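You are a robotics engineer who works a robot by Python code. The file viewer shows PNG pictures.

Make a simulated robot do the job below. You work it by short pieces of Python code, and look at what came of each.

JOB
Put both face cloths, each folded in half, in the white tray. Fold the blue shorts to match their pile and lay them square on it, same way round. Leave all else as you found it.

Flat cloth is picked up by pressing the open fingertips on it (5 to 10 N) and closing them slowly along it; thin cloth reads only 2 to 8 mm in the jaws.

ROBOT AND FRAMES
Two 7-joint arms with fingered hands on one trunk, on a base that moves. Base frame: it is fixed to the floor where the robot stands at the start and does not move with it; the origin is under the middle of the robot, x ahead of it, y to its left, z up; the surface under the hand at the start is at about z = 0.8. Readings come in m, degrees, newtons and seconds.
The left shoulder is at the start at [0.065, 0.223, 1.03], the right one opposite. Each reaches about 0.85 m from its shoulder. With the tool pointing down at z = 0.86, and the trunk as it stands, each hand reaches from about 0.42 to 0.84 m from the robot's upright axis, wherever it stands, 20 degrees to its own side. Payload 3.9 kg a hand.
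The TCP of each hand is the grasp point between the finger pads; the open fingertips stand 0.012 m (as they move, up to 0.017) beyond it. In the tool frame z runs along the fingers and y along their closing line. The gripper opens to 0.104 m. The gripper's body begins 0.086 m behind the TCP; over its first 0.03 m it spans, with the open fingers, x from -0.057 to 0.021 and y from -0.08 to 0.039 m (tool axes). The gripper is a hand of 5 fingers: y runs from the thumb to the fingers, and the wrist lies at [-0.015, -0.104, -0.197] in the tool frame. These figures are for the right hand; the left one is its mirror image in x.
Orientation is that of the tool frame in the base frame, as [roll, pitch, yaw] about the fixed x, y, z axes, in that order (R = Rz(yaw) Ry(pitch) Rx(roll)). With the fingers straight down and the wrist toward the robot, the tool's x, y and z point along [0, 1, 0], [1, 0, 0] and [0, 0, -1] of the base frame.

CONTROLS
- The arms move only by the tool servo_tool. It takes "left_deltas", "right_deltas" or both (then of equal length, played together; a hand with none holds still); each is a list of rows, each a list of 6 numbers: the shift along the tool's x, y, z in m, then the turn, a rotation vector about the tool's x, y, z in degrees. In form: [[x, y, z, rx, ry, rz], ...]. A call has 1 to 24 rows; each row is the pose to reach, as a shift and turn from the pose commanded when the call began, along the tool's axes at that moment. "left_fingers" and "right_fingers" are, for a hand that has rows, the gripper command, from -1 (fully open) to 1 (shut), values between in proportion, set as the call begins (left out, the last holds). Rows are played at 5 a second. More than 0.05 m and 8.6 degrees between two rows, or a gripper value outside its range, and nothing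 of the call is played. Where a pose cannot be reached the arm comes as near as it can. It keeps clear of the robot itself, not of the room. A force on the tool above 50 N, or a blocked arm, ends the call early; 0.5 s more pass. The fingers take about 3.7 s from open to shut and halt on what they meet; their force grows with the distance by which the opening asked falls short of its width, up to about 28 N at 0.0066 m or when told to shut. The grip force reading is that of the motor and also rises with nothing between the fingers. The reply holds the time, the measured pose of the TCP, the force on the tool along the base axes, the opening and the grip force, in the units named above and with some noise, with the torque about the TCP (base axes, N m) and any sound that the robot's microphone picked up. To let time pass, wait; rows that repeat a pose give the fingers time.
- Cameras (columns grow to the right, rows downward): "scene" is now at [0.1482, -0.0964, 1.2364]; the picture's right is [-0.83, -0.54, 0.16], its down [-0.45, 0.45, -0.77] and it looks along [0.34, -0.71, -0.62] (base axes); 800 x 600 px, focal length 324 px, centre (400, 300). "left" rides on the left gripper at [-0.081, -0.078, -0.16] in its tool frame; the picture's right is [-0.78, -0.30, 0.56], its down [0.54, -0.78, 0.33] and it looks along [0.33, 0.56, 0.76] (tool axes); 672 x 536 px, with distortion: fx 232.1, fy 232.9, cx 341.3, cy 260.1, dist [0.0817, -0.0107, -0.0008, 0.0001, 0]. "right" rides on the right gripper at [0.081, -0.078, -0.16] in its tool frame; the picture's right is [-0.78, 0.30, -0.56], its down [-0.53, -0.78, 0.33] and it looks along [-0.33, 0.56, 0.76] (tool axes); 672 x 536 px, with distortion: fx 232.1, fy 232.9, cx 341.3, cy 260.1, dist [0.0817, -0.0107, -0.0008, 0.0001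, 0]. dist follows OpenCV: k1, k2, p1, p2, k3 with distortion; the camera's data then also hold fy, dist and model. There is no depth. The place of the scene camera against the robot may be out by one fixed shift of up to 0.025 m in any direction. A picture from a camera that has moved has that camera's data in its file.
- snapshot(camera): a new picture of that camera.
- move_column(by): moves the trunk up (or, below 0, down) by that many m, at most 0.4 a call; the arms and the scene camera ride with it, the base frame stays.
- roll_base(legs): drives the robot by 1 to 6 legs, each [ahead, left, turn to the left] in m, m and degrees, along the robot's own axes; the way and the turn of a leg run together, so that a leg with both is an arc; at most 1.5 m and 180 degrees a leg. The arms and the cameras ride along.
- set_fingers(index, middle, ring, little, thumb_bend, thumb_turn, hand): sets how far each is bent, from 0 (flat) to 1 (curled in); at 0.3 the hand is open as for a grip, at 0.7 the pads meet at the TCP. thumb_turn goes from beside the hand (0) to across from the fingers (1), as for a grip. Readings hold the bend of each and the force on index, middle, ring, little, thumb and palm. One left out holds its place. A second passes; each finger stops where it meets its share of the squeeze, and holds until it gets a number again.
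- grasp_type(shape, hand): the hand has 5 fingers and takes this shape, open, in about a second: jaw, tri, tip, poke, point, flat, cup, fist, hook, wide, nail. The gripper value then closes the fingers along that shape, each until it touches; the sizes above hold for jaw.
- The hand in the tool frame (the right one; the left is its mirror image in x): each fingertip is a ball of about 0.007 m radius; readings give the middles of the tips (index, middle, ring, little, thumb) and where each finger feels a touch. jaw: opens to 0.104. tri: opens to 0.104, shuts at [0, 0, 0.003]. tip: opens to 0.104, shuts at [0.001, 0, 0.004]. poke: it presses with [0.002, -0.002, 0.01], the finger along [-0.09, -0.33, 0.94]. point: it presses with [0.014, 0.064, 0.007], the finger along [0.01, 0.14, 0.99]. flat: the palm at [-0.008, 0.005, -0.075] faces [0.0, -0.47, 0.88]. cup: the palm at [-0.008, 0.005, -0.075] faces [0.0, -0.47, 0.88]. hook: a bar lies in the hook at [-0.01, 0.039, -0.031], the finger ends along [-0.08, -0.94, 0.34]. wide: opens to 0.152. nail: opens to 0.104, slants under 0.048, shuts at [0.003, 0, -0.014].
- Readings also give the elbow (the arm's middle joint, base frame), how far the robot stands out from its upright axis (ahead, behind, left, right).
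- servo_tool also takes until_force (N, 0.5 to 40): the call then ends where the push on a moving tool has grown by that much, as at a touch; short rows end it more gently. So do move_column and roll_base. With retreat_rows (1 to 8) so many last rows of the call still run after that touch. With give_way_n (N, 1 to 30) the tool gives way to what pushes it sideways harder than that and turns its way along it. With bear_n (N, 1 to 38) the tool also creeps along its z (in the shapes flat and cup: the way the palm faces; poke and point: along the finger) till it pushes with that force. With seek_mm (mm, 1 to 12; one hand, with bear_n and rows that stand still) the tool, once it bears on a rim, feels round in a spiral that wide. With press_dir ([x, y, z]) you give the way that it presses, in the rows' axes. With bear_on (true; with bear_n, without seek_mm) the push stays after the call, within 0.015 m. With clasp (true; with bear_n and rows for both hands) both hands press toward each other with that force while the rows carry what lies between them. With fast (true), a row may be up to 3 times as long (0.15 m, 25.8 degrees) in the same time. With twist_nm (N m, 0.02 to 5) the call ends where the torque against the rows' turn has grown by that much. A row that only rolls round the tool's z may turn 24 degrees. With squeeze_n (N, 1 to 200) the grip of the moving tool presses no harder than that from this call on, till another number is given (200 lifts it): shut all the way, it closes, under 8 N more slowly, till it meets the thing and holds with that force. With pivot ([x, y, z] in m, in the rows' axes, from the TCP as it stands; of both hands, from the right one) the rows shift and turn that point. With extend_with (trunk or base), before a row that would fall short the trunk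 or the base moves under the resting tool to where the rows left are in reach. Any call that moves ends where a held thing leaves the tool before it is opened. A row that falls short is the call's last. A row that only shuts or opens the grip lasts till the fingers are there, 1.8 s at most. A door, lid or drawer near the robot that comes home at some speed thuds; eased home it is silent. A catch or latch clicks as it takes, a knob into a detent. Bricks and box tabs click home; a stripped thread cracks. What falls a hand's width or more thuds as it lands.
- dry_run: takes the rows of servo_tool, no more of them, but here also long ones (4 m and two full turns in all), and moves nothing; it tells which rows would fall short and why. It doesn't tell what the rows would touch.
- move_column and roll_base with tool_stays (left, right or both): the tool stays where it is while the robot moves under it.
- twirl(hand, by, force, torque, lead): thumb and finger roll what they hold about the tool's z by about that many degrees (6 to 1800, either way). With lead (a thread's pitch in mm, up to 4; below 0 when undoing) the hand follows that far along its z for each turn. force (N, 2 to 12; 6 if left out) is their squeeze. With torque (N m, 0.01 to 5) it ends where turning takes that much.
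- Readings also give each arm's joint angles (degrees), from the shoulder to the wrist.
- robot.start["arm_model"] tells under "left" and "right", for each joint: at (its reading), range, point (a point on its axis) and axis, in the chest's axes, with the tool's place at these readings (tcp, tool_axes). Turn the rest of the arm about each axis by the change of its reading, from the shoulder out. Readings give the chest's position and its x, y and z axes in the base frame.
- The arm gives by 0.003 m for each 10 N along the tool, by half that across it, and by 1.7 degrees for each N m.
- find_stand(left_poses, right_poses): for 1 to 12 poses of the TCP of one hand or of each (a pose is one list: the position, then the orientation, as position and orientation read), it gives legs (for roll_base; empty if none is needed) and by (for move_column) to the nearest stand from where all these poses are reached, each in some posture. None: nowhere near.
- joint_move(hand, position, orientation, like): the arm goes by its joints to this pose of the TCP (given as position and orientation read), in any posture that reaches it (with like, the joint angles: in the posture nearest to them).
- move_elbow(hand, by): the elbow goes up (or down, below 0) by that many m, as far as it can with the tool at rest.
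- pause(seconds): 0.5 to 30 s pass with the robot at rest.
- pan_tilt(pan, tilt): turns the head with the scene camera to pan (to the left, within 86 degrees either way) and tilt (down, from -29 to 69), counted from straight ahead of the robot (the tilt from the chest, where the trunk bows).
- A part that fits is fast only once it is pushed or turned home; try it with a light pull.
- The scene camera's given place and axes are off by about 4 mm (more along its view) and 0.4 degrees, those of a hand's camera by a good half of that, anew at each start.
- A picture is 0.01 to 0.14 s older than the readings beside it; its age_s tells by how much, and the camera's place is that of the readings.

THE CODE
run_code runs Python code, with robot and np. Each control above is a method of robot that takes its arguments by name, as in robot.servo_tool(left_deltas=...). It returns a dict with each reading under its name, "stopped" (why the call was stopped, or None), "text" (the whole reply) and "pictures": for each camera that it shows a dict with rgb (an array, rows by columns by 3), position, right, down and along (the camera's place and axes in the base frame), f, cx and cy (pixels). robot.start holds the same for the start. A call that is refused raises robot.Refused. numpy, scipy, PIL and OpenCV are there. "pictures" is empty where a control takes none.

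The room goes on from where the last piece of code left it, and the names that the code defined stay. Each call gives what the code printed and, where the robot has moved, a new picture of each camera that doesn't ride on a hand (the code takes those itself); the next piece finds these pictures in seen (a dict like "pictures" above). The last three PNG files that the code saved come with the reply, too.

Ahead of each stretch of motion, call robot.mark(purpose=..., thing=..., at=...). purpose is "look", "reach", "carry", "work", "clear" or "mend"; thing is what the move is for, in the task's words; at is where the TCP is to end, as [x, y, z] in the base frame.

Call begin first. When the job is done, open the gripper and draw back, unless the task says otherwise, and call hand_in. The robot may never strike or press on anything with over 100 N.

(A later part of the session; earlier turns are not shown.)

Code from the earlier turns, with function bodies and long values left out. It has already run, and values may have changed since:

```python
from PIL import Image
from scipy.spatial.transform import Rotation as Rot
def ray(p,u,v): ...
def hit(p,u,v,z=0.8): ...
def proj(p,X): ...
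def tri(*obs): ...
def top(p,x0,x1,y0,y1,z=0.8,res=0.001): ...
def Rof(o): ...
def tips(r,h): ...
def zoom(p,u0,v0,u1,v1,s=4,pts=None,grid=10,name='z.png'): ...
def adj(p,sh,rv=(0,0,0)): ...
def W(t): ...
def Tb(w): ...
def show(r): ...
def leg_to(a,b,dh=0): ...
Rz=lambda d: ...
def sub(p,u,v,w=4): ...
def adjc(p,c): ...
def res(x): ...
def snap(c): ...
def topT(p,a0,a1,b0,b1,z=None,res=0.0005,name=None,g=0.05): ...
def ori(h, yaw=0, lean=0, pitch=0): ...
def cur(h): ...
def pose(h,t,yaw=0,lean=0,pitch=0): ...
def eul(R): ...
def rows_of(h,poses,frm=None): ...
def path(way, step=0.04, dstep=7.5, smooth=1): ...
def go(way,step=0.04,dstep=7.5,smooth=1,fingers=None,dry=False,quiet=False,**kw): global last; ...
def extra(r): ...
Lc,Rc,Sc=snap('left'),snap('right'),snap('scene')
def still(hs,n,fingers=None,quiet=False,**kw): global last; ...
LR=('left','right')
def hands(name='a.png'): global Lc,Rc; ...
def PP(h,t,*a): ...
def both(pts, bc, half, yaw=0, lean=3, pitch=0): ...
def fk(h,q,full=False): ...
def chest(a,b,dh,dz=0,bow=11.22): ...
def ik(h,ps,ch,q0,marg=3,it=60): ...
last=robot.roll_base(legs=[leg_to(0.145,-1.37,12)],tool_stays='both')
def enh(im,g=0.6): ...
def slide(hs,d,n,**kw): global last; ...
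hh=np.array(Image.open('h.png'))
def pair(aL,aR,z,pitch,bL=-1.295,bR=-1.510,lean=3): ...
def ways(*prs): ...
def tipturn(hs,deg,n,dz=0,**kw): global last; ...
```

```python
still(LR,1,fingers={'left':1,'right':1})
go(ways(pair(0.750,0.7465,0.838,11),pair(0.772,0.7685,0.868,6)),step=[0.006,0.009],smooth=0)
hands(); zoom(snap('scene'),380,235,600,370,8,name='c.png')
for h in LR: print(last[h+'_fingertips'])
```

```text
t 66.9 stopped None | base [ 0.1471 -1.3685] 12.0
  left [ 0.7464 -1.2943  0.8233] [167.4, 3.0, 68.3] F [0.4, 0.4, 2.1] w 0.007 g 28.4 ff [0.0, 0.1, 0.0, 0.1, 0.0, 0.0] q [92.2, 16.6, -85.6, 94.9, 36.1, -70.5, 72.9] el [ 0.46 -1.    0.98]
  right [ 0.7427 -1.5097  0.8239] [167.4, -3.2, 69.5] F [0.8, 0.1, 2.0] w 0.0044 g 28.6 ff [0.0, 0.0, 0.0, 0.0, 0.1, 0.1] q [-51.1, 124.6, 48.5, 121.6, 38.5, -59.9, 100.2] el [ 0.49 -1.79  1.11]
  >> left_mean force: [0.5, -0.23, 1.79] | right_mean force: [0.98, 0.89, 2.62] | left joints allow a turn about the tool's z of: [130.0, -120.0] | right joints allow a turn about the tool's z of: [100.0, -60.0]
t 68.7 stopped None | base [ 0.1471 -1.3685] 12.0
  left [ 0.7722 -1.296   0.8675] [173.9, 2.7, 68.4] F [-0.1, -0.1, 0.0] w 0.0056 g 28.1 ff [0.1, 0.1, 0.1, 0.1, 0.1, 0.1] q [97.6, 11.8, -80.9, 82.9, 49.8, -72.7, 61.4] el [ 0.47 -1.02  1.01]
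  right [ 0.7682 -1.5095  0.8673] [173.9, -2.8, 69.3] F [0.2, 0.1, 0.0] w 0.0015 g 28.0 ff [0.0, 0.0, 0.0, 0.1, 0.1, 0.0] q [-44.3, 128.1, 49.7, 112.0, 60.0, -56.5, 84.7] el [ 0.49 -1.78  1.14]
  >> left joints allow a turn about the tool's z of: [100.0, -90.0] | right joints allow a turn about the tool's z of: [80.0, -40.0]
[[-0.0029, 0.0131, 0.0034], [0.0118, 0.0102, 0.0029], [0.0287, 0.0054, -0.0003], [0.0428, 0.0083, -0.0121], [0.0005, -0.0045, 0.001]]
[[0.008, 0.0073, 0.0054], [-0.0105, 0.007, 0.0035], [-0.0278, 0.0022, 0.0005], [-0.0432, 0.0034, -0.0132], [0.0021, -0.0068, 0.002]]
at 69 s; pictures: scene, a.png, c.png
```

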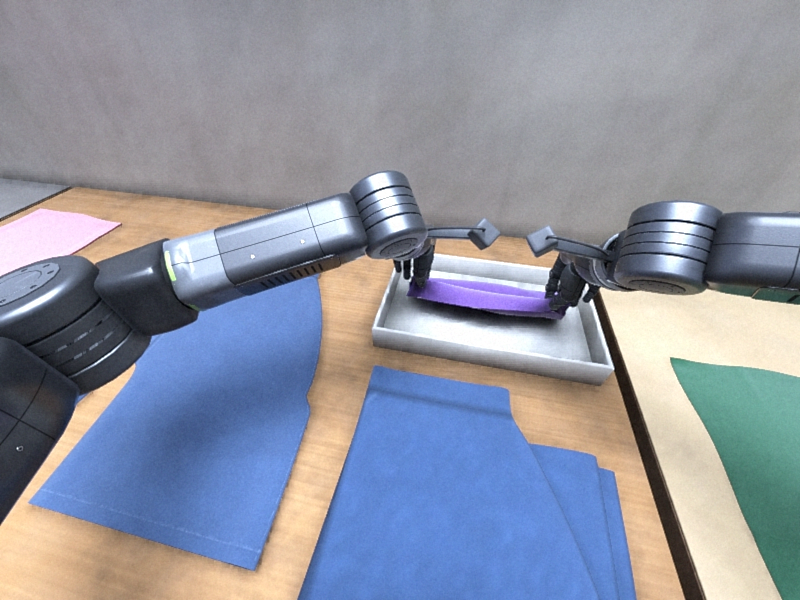

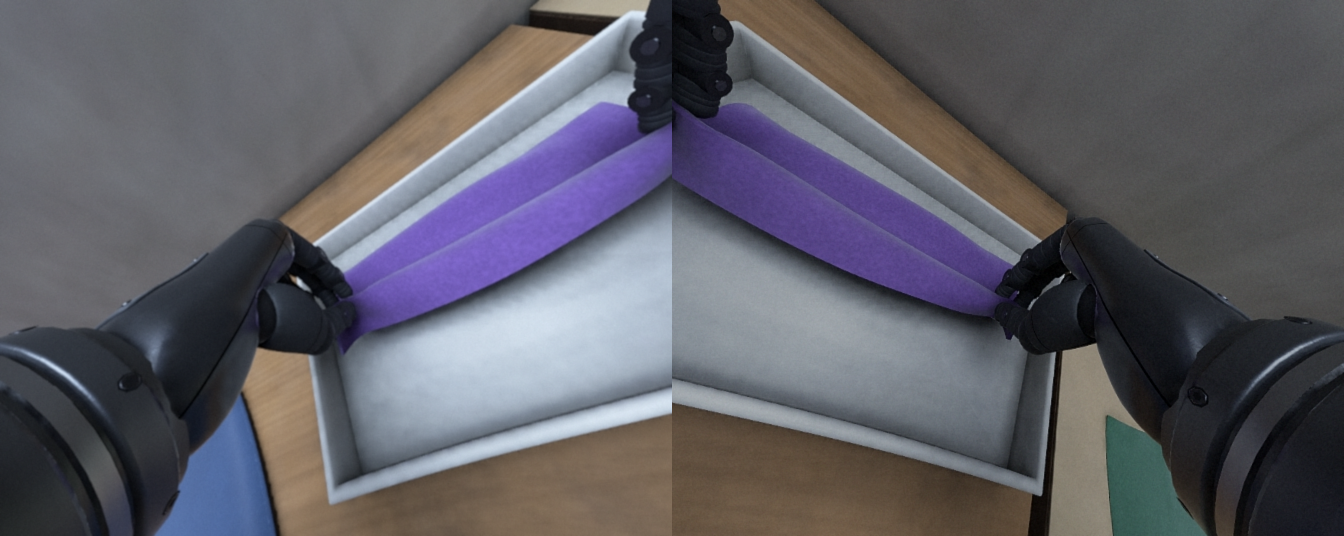

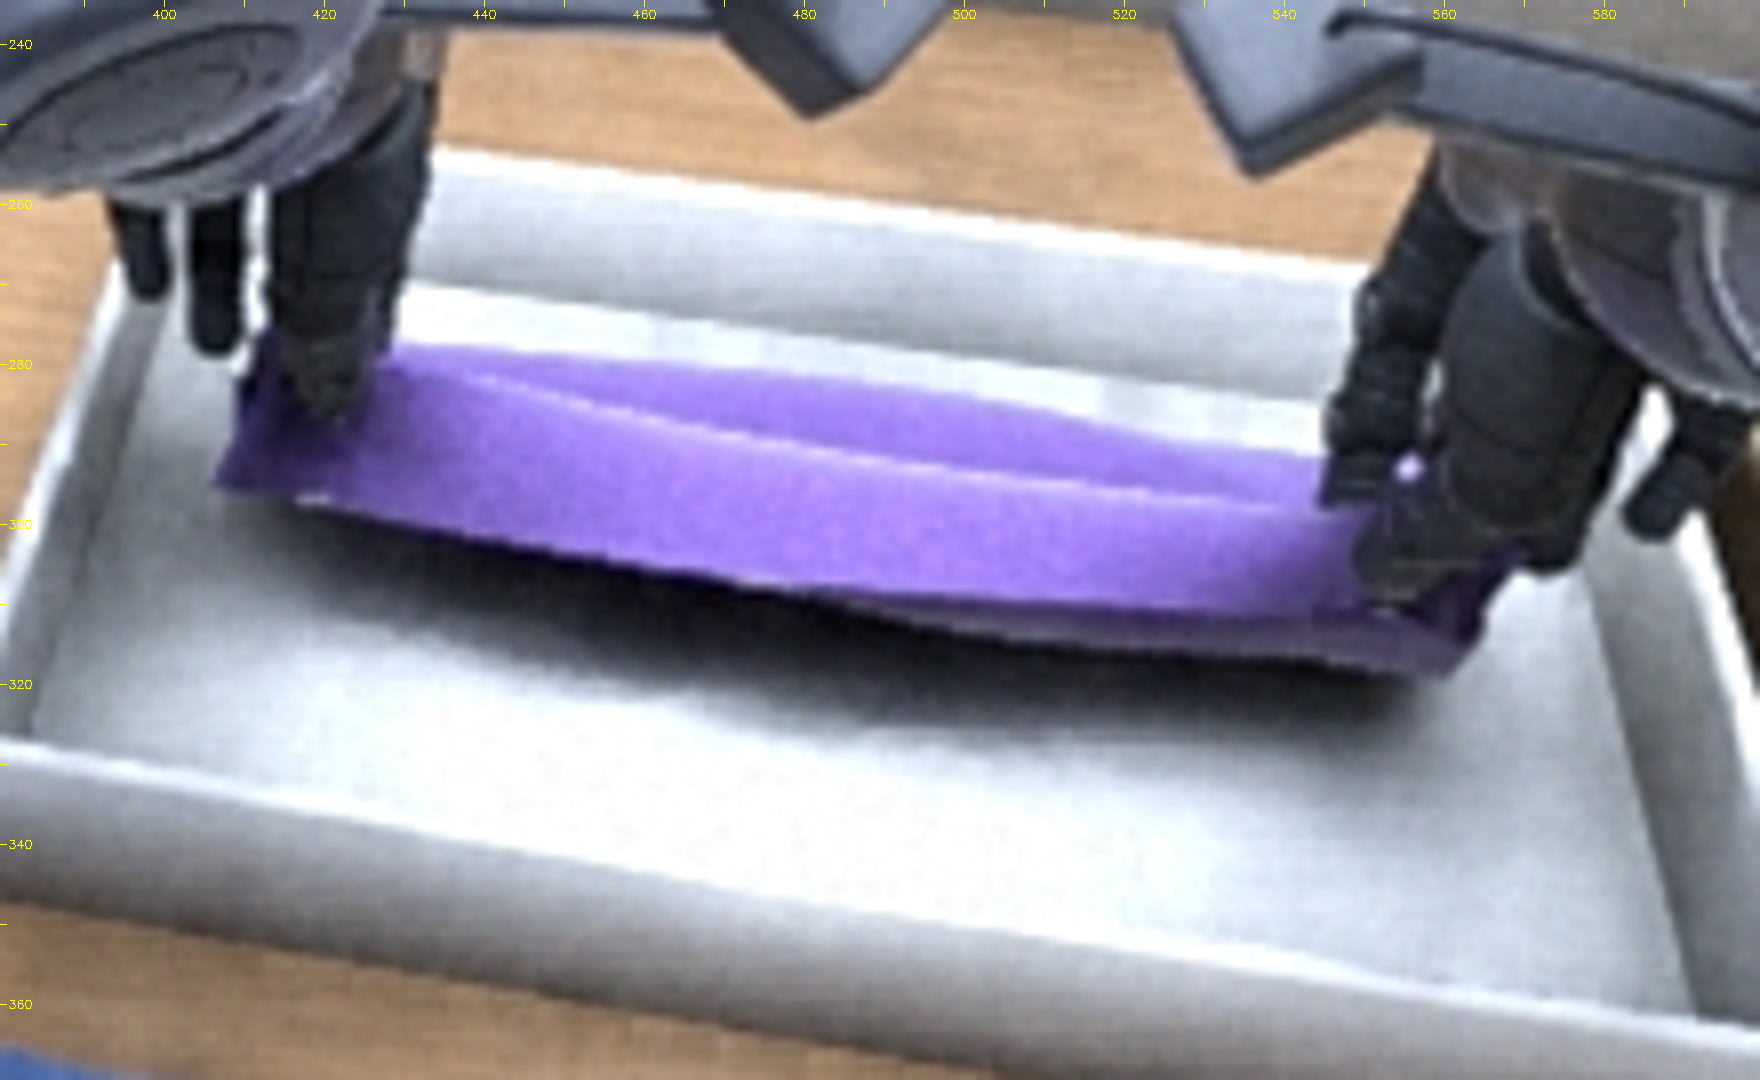

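```python
robot.mark(purpose='mend',thing='purple face cloth',at=W([0.744,-1.295,0.824]).round(3).tolist())
go(ways(pair(0.752,0.752,0.842,10),(pose('left',[0.7455,-1.295,0.8275],-0.8,3,10),pose('right',[0.745,-1.509,0.833],-0.8,3,10))),step=[0.01,0.006],smooth=0)
still(('left',),2,fingers={'left':0.46})
hands(); zoom(snap('scene'),380,235,600,370,8,name='c.png')
Image.fromarray(np.hstack([enh(topT(p,0.68,0.89,-1.57,-1.24,z=0.813,res=0.0005)) for p in (snap('scene'),Lc,Rc)])).save('b.png')
print(Tb(tips(last,'left')).round(4)[[0,1,4]])
```

```text
t 70.3 stopped None | base [ 0.1471 -1.3685] 12.0
  left [ 0.7459 -1.2949  0.8281] [169.8, 3.0, 68.6] F [0.1, 0.0, 0.2] w 0.0056 g 27.9 ff [0.0, 0.1, 0.0, 0.0, 0.0, 0.1] q [93.8, 16.0, -84.9, 93.7, 40.2, -71.8, 71.1] el [ 0.46 -1.    0.99]
  right [ 0.7452 -1.5091  0.8328] [170.0, -3.1, 69.6] F [0.2, 0.4, 0.1] w 0.0015 g 28.0 ff [0.0, 0.0, 0.1, 0.0, 0.1, 0.0] q [-47.8, 125.4, 48.1, 120.0, 45.5, -58.4, 96.0] el [ 0.49 -1.79  1.12]
  >> left joints allow a turn about the tool's z of: [130.0, -110.0] | right joints allow a turn about the tool's z of: [90.0, -40.0]
t 71.5 stopped None | base [ 0.1471 -1.3685] 12.0
  left [ 0.7456 -1.2946  0.8275] [169.9, 3.0, 68.6] F [0.3, 0.4, 0.2] w 0.03 g 0.1 ff [0.0, 0.0, 0.1, 0.1, 0.0, 0.1] q [93.8, 16.0, -84.9, 93.7, 40.2, -71.8, 71.0] el [ 0.46 -1.    0.99]
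  right [ 0.7451 -1.5091  0.8327] [170.0, -3.1, 69.6] F [0.2, 0.4, 0.0] w 0.0015 g 27.9 ff [0.0, 0.0, 0.0, 0.0, 0.0, 0.0] q [-47.8, 125.4, 48.1, 120.0, 45.5, -58.4, 96.0] el [ 0.49 -1.79  1.12]
  >> left_mean force: [0.21, 0.16, 0.12] | right_mean force: [0.19, 0.41, 0.03] | left joints allow a turn about the tool's z of: [130.0, -110.0]
[[ 0.7662 -1.3013  0.8278]
 [ 0.7677 -1.2843  0.8268]
 [ 0.7237 -1.2942  0.8203]]
at 72 s; pictures: scene, a.png, c.png, b.png
```

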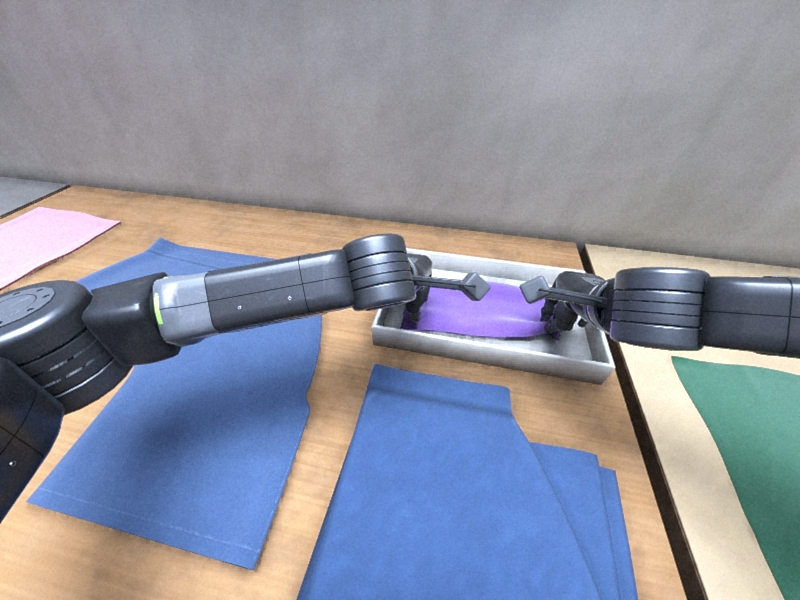

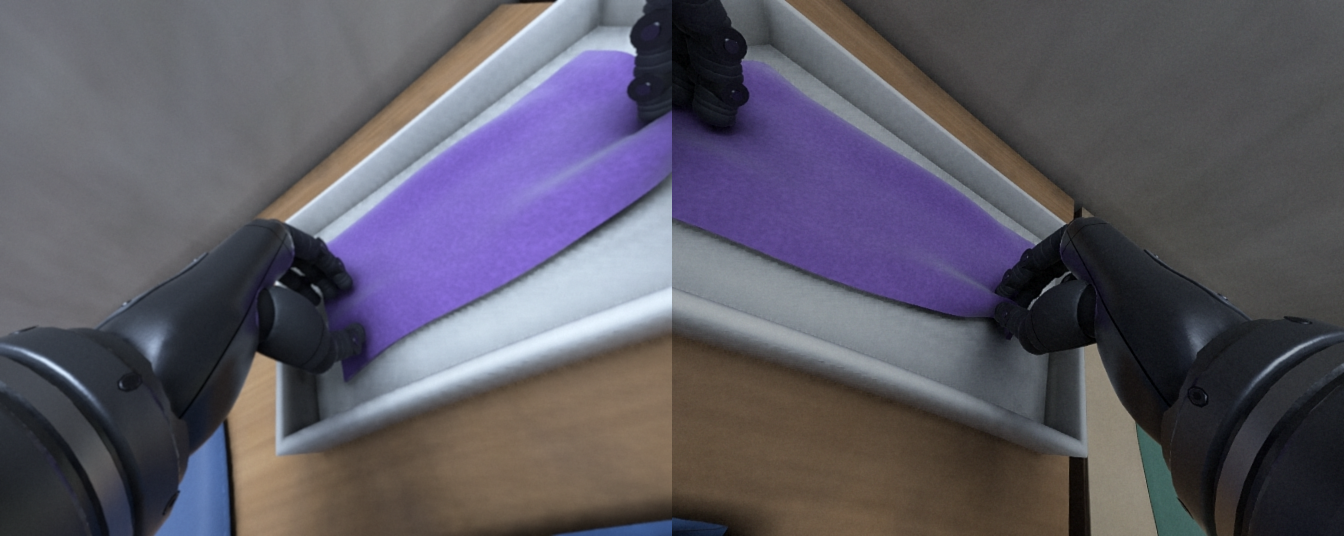

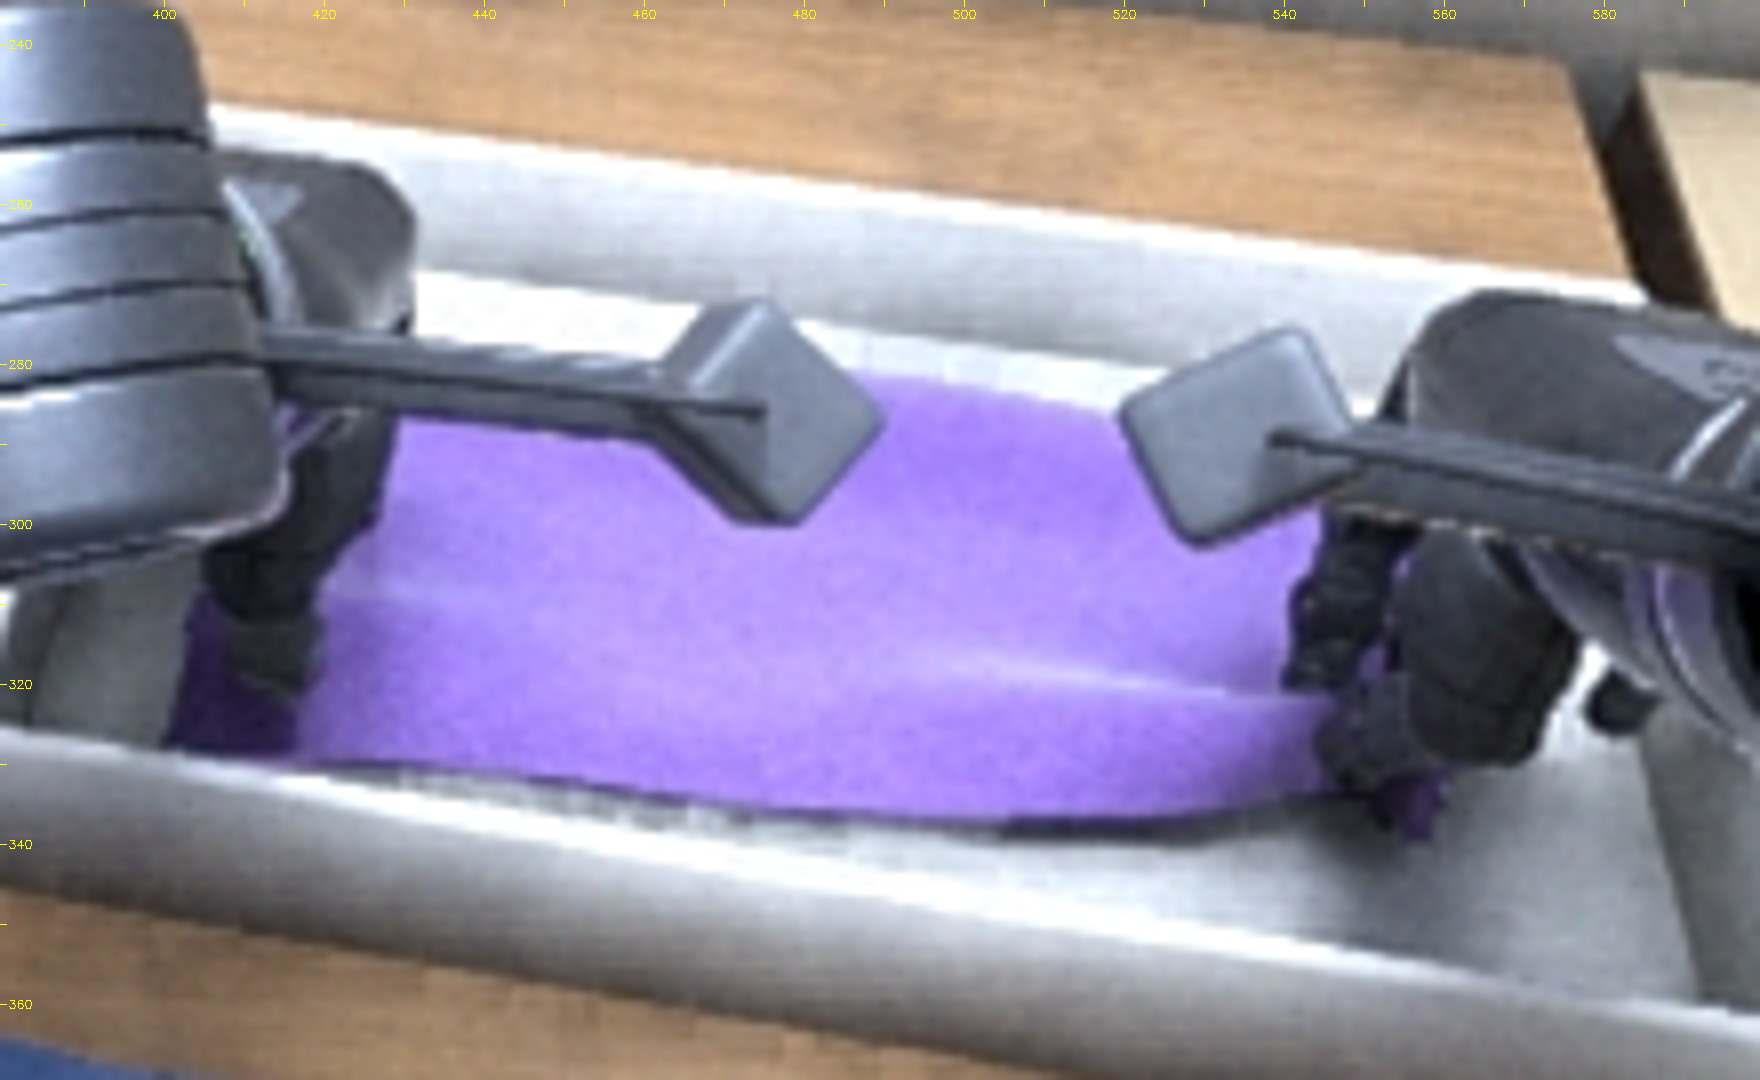

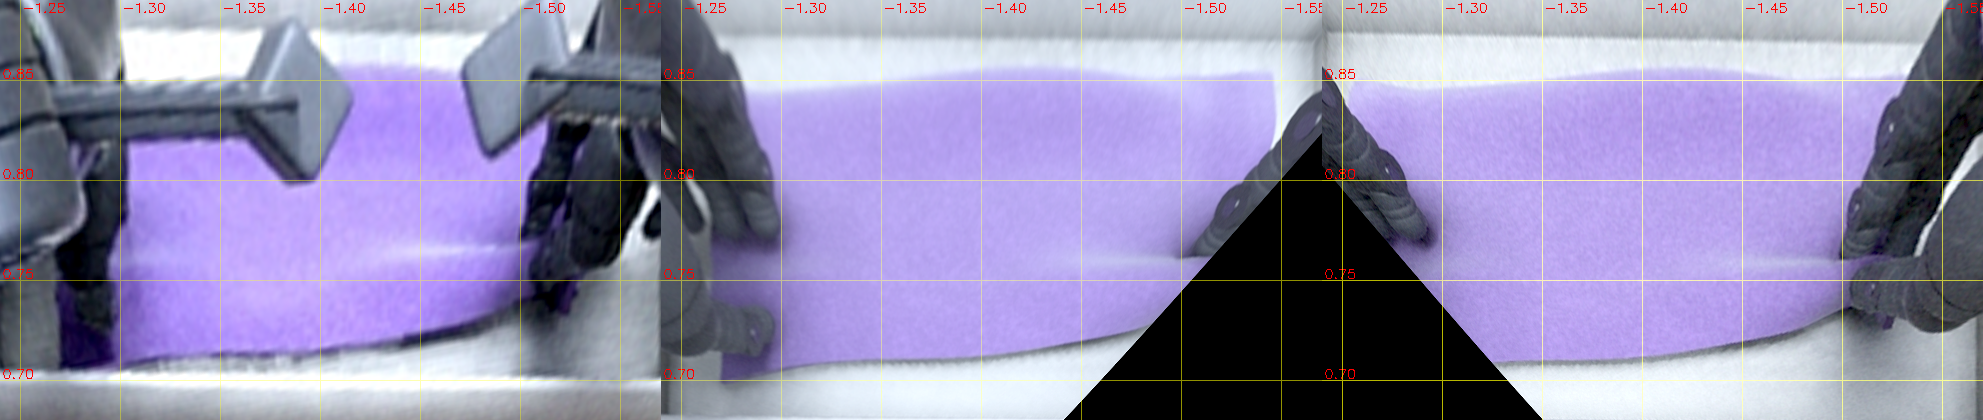

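```python
go({'left':[pose('left',[0.742,-1.295,0.838],-0.8,3,8),pose('left',[0.742,-1.295,0.85],-0.8,3,8)],'right':[pose('right',[0.752,-1.509,0.85],-0.8,3,8),pose('right',[0.768,-1.509,0.872],-0.8,3,6)]},step=0.009,smooth=0)
hands(); zoom(snap('scene'),380,235,600,370,8,name='c.png')
```

```text
t 73.2 stopped None | base [ 0.1471 -1.3685] 12.0
  left [ 0.7421 -1.2958  0.8499] [171.8, 3.2, 68.6] F [0.2, -0.1, 0.3] w 0.03 g 0.0 ff [0.1, 0.0, 0.0, 0.0, 0.0, 0.1] q [95.8, 15.6, -82.7, 93.3, 44.8, -74.2, 68.9] el [ 0.46 -1.    1.  ]
  right [ 0.7678 -1.5091  0.8722] [173.8, -3.0, 69.4] F [0.2, 0.4, -0.3] w 0.0015 g 28.0 ff [0.1, 0.1, 0.1, 0.0, 0.0, 0.1] q [-42.7, 128.1, 49.2, 112.2, 61.1, -56.3, 84.1] el [ 0.49 -1.78  1.14]
  >> left joints allow a turn about the tool's z of: [120.0, -110.0] | right joints allow a turn about the tool's z of: [80.0, -150.0]
at 73 s; pictures: scene, a.png, c.png
```

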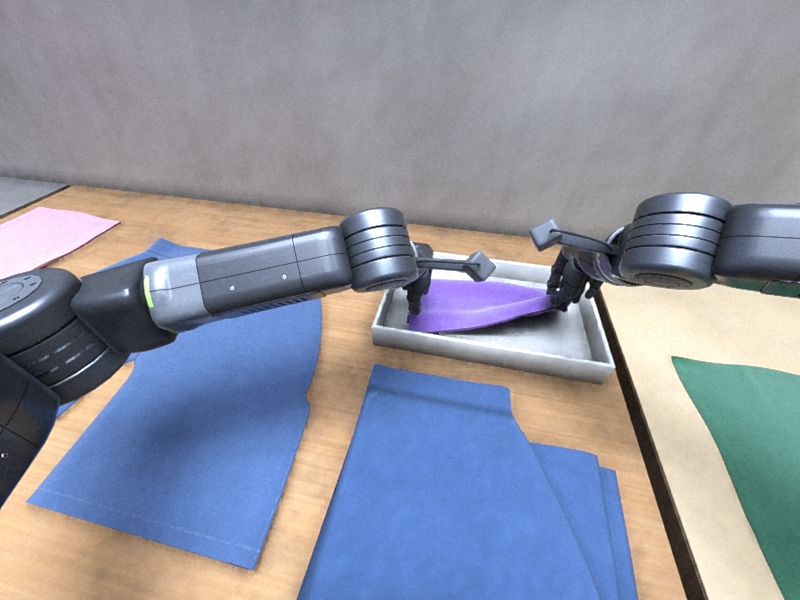

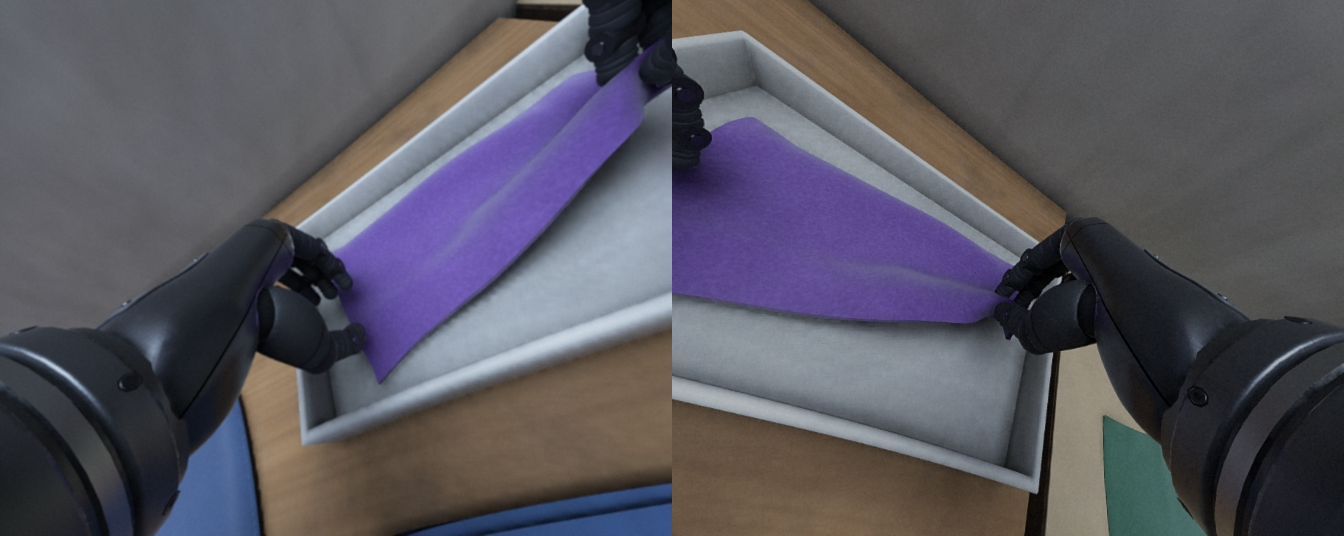

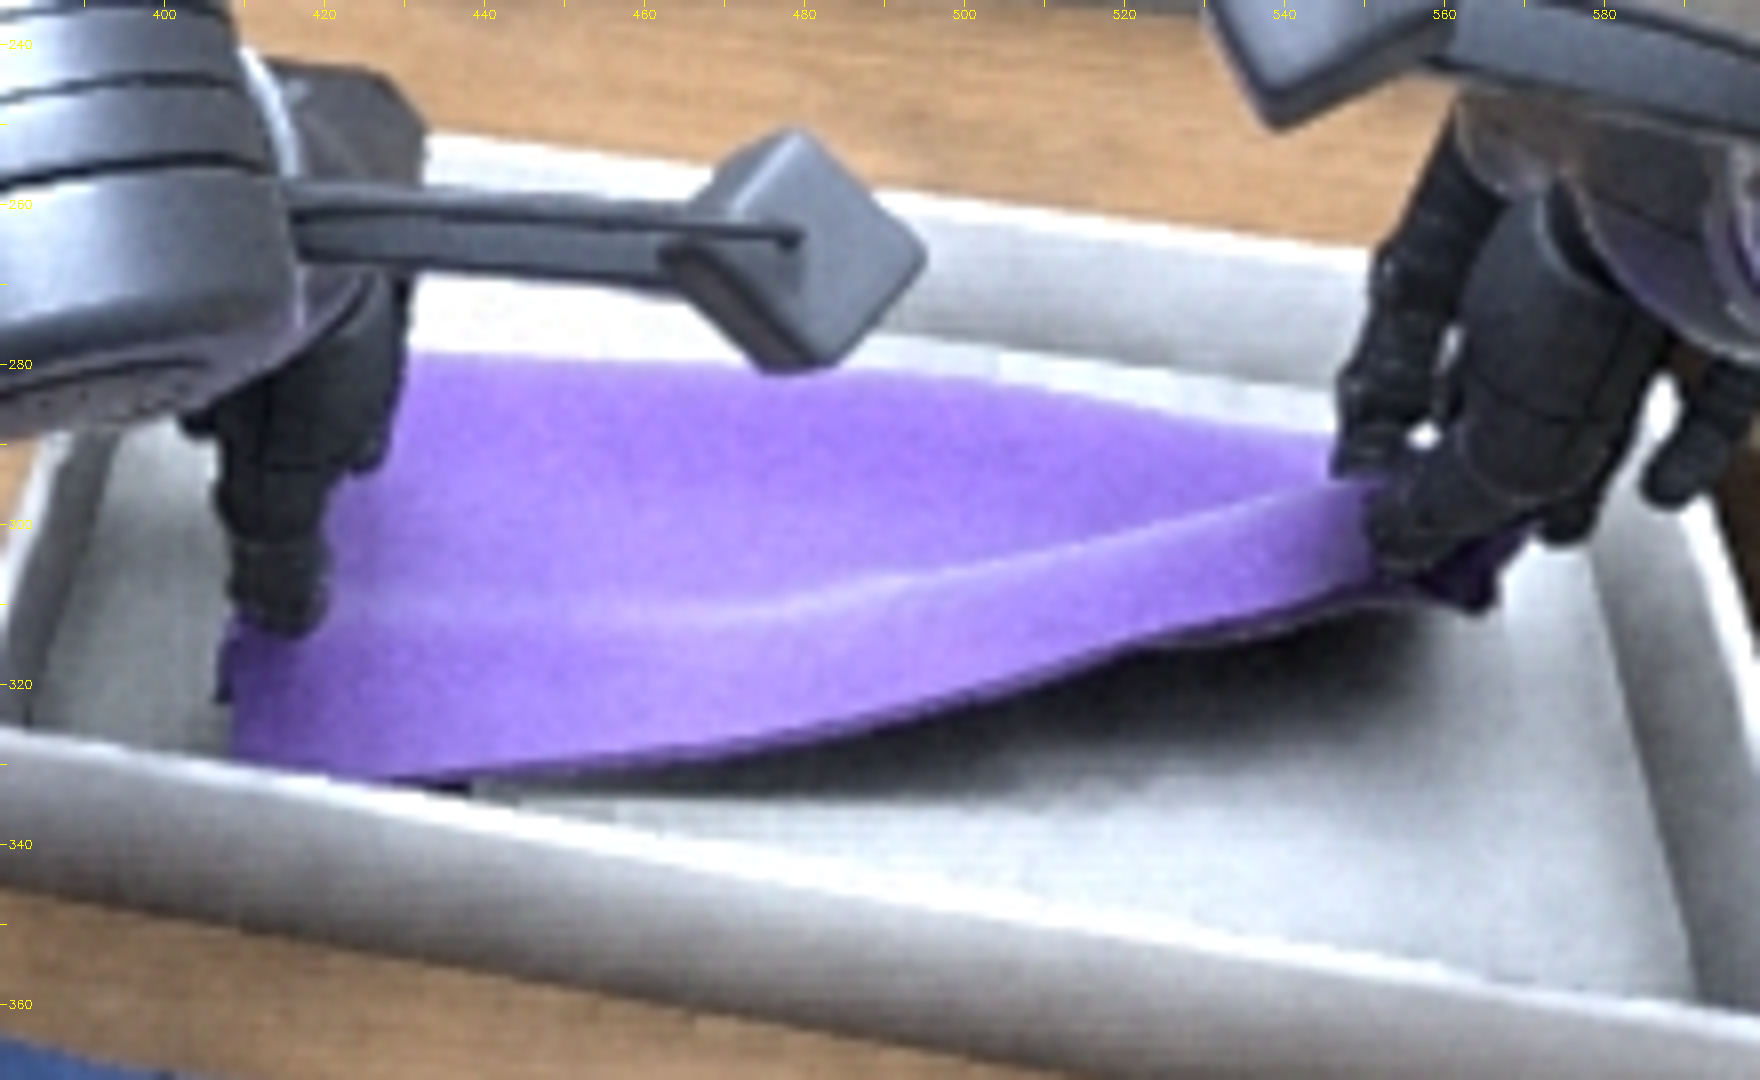

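```python
robot.mark(purpose='mend',thing='purple face cloth',at=W([0.745,-1.514,0.827]).round(3).tolist())
go({'right':[pose('right',[0.755,-1.513,0.848],-0.8,3,8),pose('right',[0.745,-1.514,0.828],-0.8,3,8)]},step=[0.009,0.007],smooth=0)
still(('right',),2,fingers={'right':0.3})
hands()
Image.fromarray(np.hstack([enh(topT(p,0.68,0.89,-1.57,-1.24,z=0.813,res=0.0005)) for p in (snap('scene'),Lc,Rc)])).save('b.png')
```

```text
t 75.0 stopped None | base [ 0.1471 -1.3685] 12.0
  left [ 0.7422 -1.2955  0.8498] [171.8, 3.2, 68.7] F [0.0, 0.1, 0.1] w 0.03 g 0.1 ff [0.1, 0.0, 0.0, 0.0, 0.0, 0.0] q [95.8, 15.6, -82.7, 93.3, 44.8, -74.2, 68.9] el [ 0.46 -1.    1.  ]
  right [ 0.7455 -1.5142  0.8285] [172.2, -2.9, 69.5] F [0.7, -0.2, 0.6] w 0.0015 g 28.3 ff [0.0, 0.0, 0.1, 0.0, 0.0, 0.0] q [-46.9, 125.6, 46.7, 118.6, 48.7, -56.8, 93.8] el [ 0.49 -1.79  1.12]
  >> right joints allow a turn about the tool's z of: [90.0, -40.0]
t 76.2 stopped None | base [ 0.1471 -1.3685] 12.0
  left [ 0.742  -1.2957  0.8499] [171.8, 3.2, 68.6] F [0.0, 0.3, 0.3] w 0.03 g 0.0 ff [0.0, 0.1, 0.1, 0.1, 0.0, 0.0] q [95.8, 15.6, -82.7, 93.3, 44.8, -74.2, 68.9] el [ 0.46 -1.    1.  ]
  right [ 0.7451 -1.5143  0.8279] [172.2, -2.8, 69.5] F [0.1, -0.3, -0.2] w 0.0355 g 0.3 ff [0.1, 0.1, 0.0, 0.1, 0.0, 0.0] q [-46.9, 125.6, 46.7, 118.6, 48.7, -56.9, 93.8] el [ 0.49 -1.79  1.12]
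  >> left_mean force: [0.16, 0.07, 0.19] | right_mean force: [0.35, -0.2, 0.17] | right joints allow a turn about the tool's z of: [90.0, -40.0]
at 76 s; pictures: scene, a.png, b.png
```

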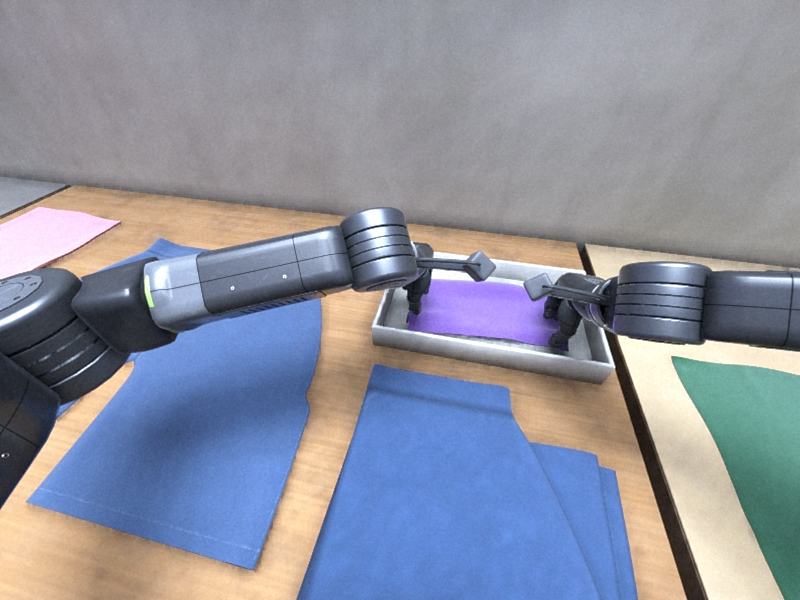

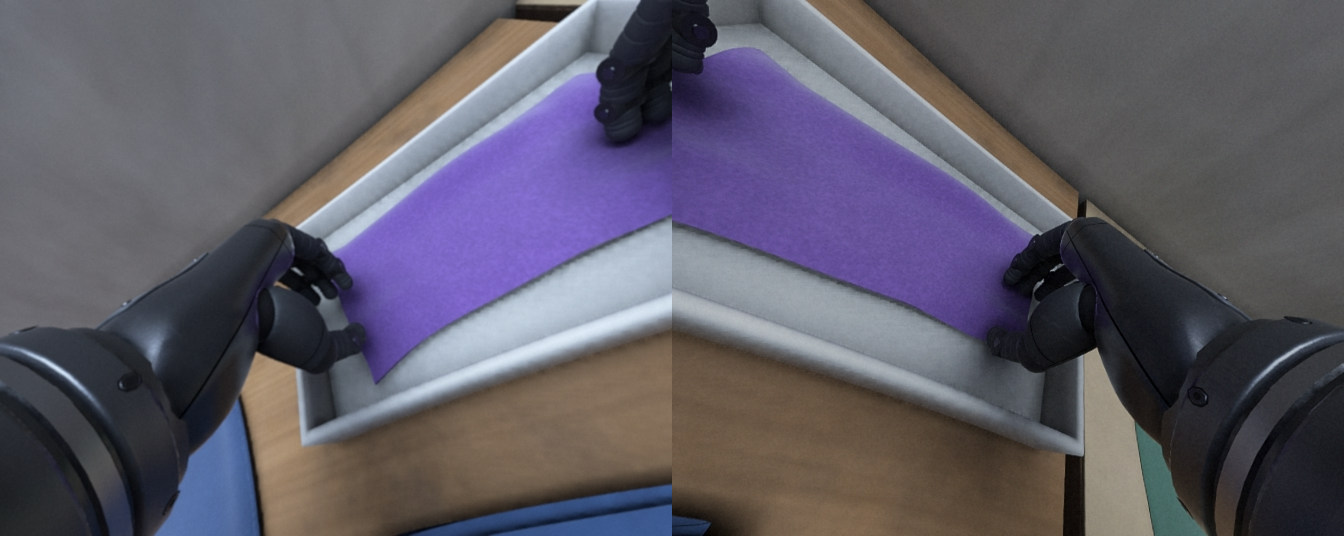

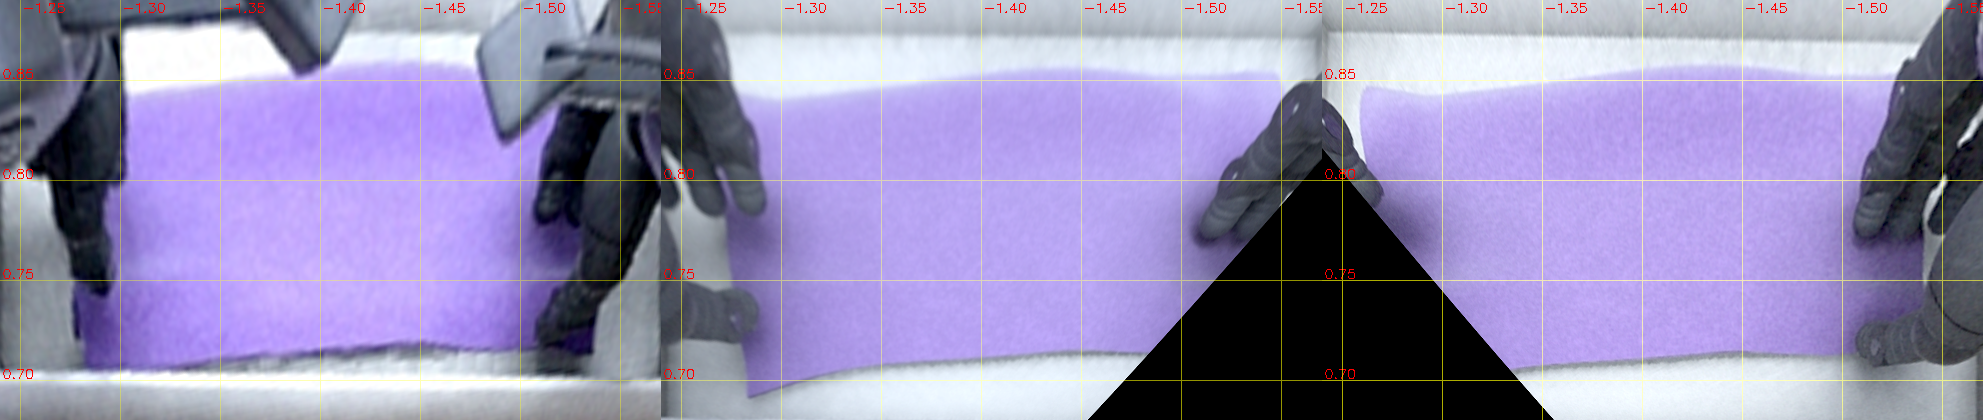

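```python
robot.mark(purpose='mend',thing='purple face cloth',at=W([0.742,-1.297,0.826]).round(3).tolist())
l=lambda a,z,p,b=-1.300: pose('left',[a,b,z],-0.8,3,p)
go({'left':[l(0.750,0.833,2),l(0.750,0.8245,2),l(0.760,0.8243,2,-1.297),l(0.772,0.8243,2,-1.294),l(0.770,0.833,4,-1.294),l(0.745,0.833,8,-1.295)]},step=[0.009,0.0045,0.005,0.005,0.005,0.009],smooth=0,fingers={'left':0.48})
hands()
Image.fromarray(np.hstack([enh(topT(p,0.68,0.89,-1.57,-1.24,z=0.812,res=0.0005)) for p in (snap('scene'),Lc,Rc)])).save('b.png')
zoom(snap('scene'),380,255,600,370,8,name='c.png')
```

```text
t 79.5 stopped None | base [ 0.1471 -1.3685] 12.0
  left [ 0.7444 -1.2945  0.8335] [172.2, 3.0, 68.7] F [0.2, -0.1, -0.2] w 0.0263 g 0.0 ff [0.1, 0.1, 0.0, 0.0, 0.1, 0.0] q [94.9, 15.5, -84.6, 92.1, 44.1, -72.3, 69.3] el [ 0.46 -1.    1.  ]
  right [ 0.7449 -1.5143  0.8282] [172.2, -2.9, 69.5] F [0.2, 0.4, 0.1] w 0.0355 g 0.1 ff [0.1, 0.0, 0.1, 0.0, 0.1, 0.1] q [-47.2, 125.7, 46.7, 118.5, 48.5, -56.8, 93.9] el [ 0.49 -1.79  1.12]
  >> left joints allow a turn about the tool's z of: [120.0, -110.0]
at 80 s; pictures: scene, a.png, b.png, c.png
```

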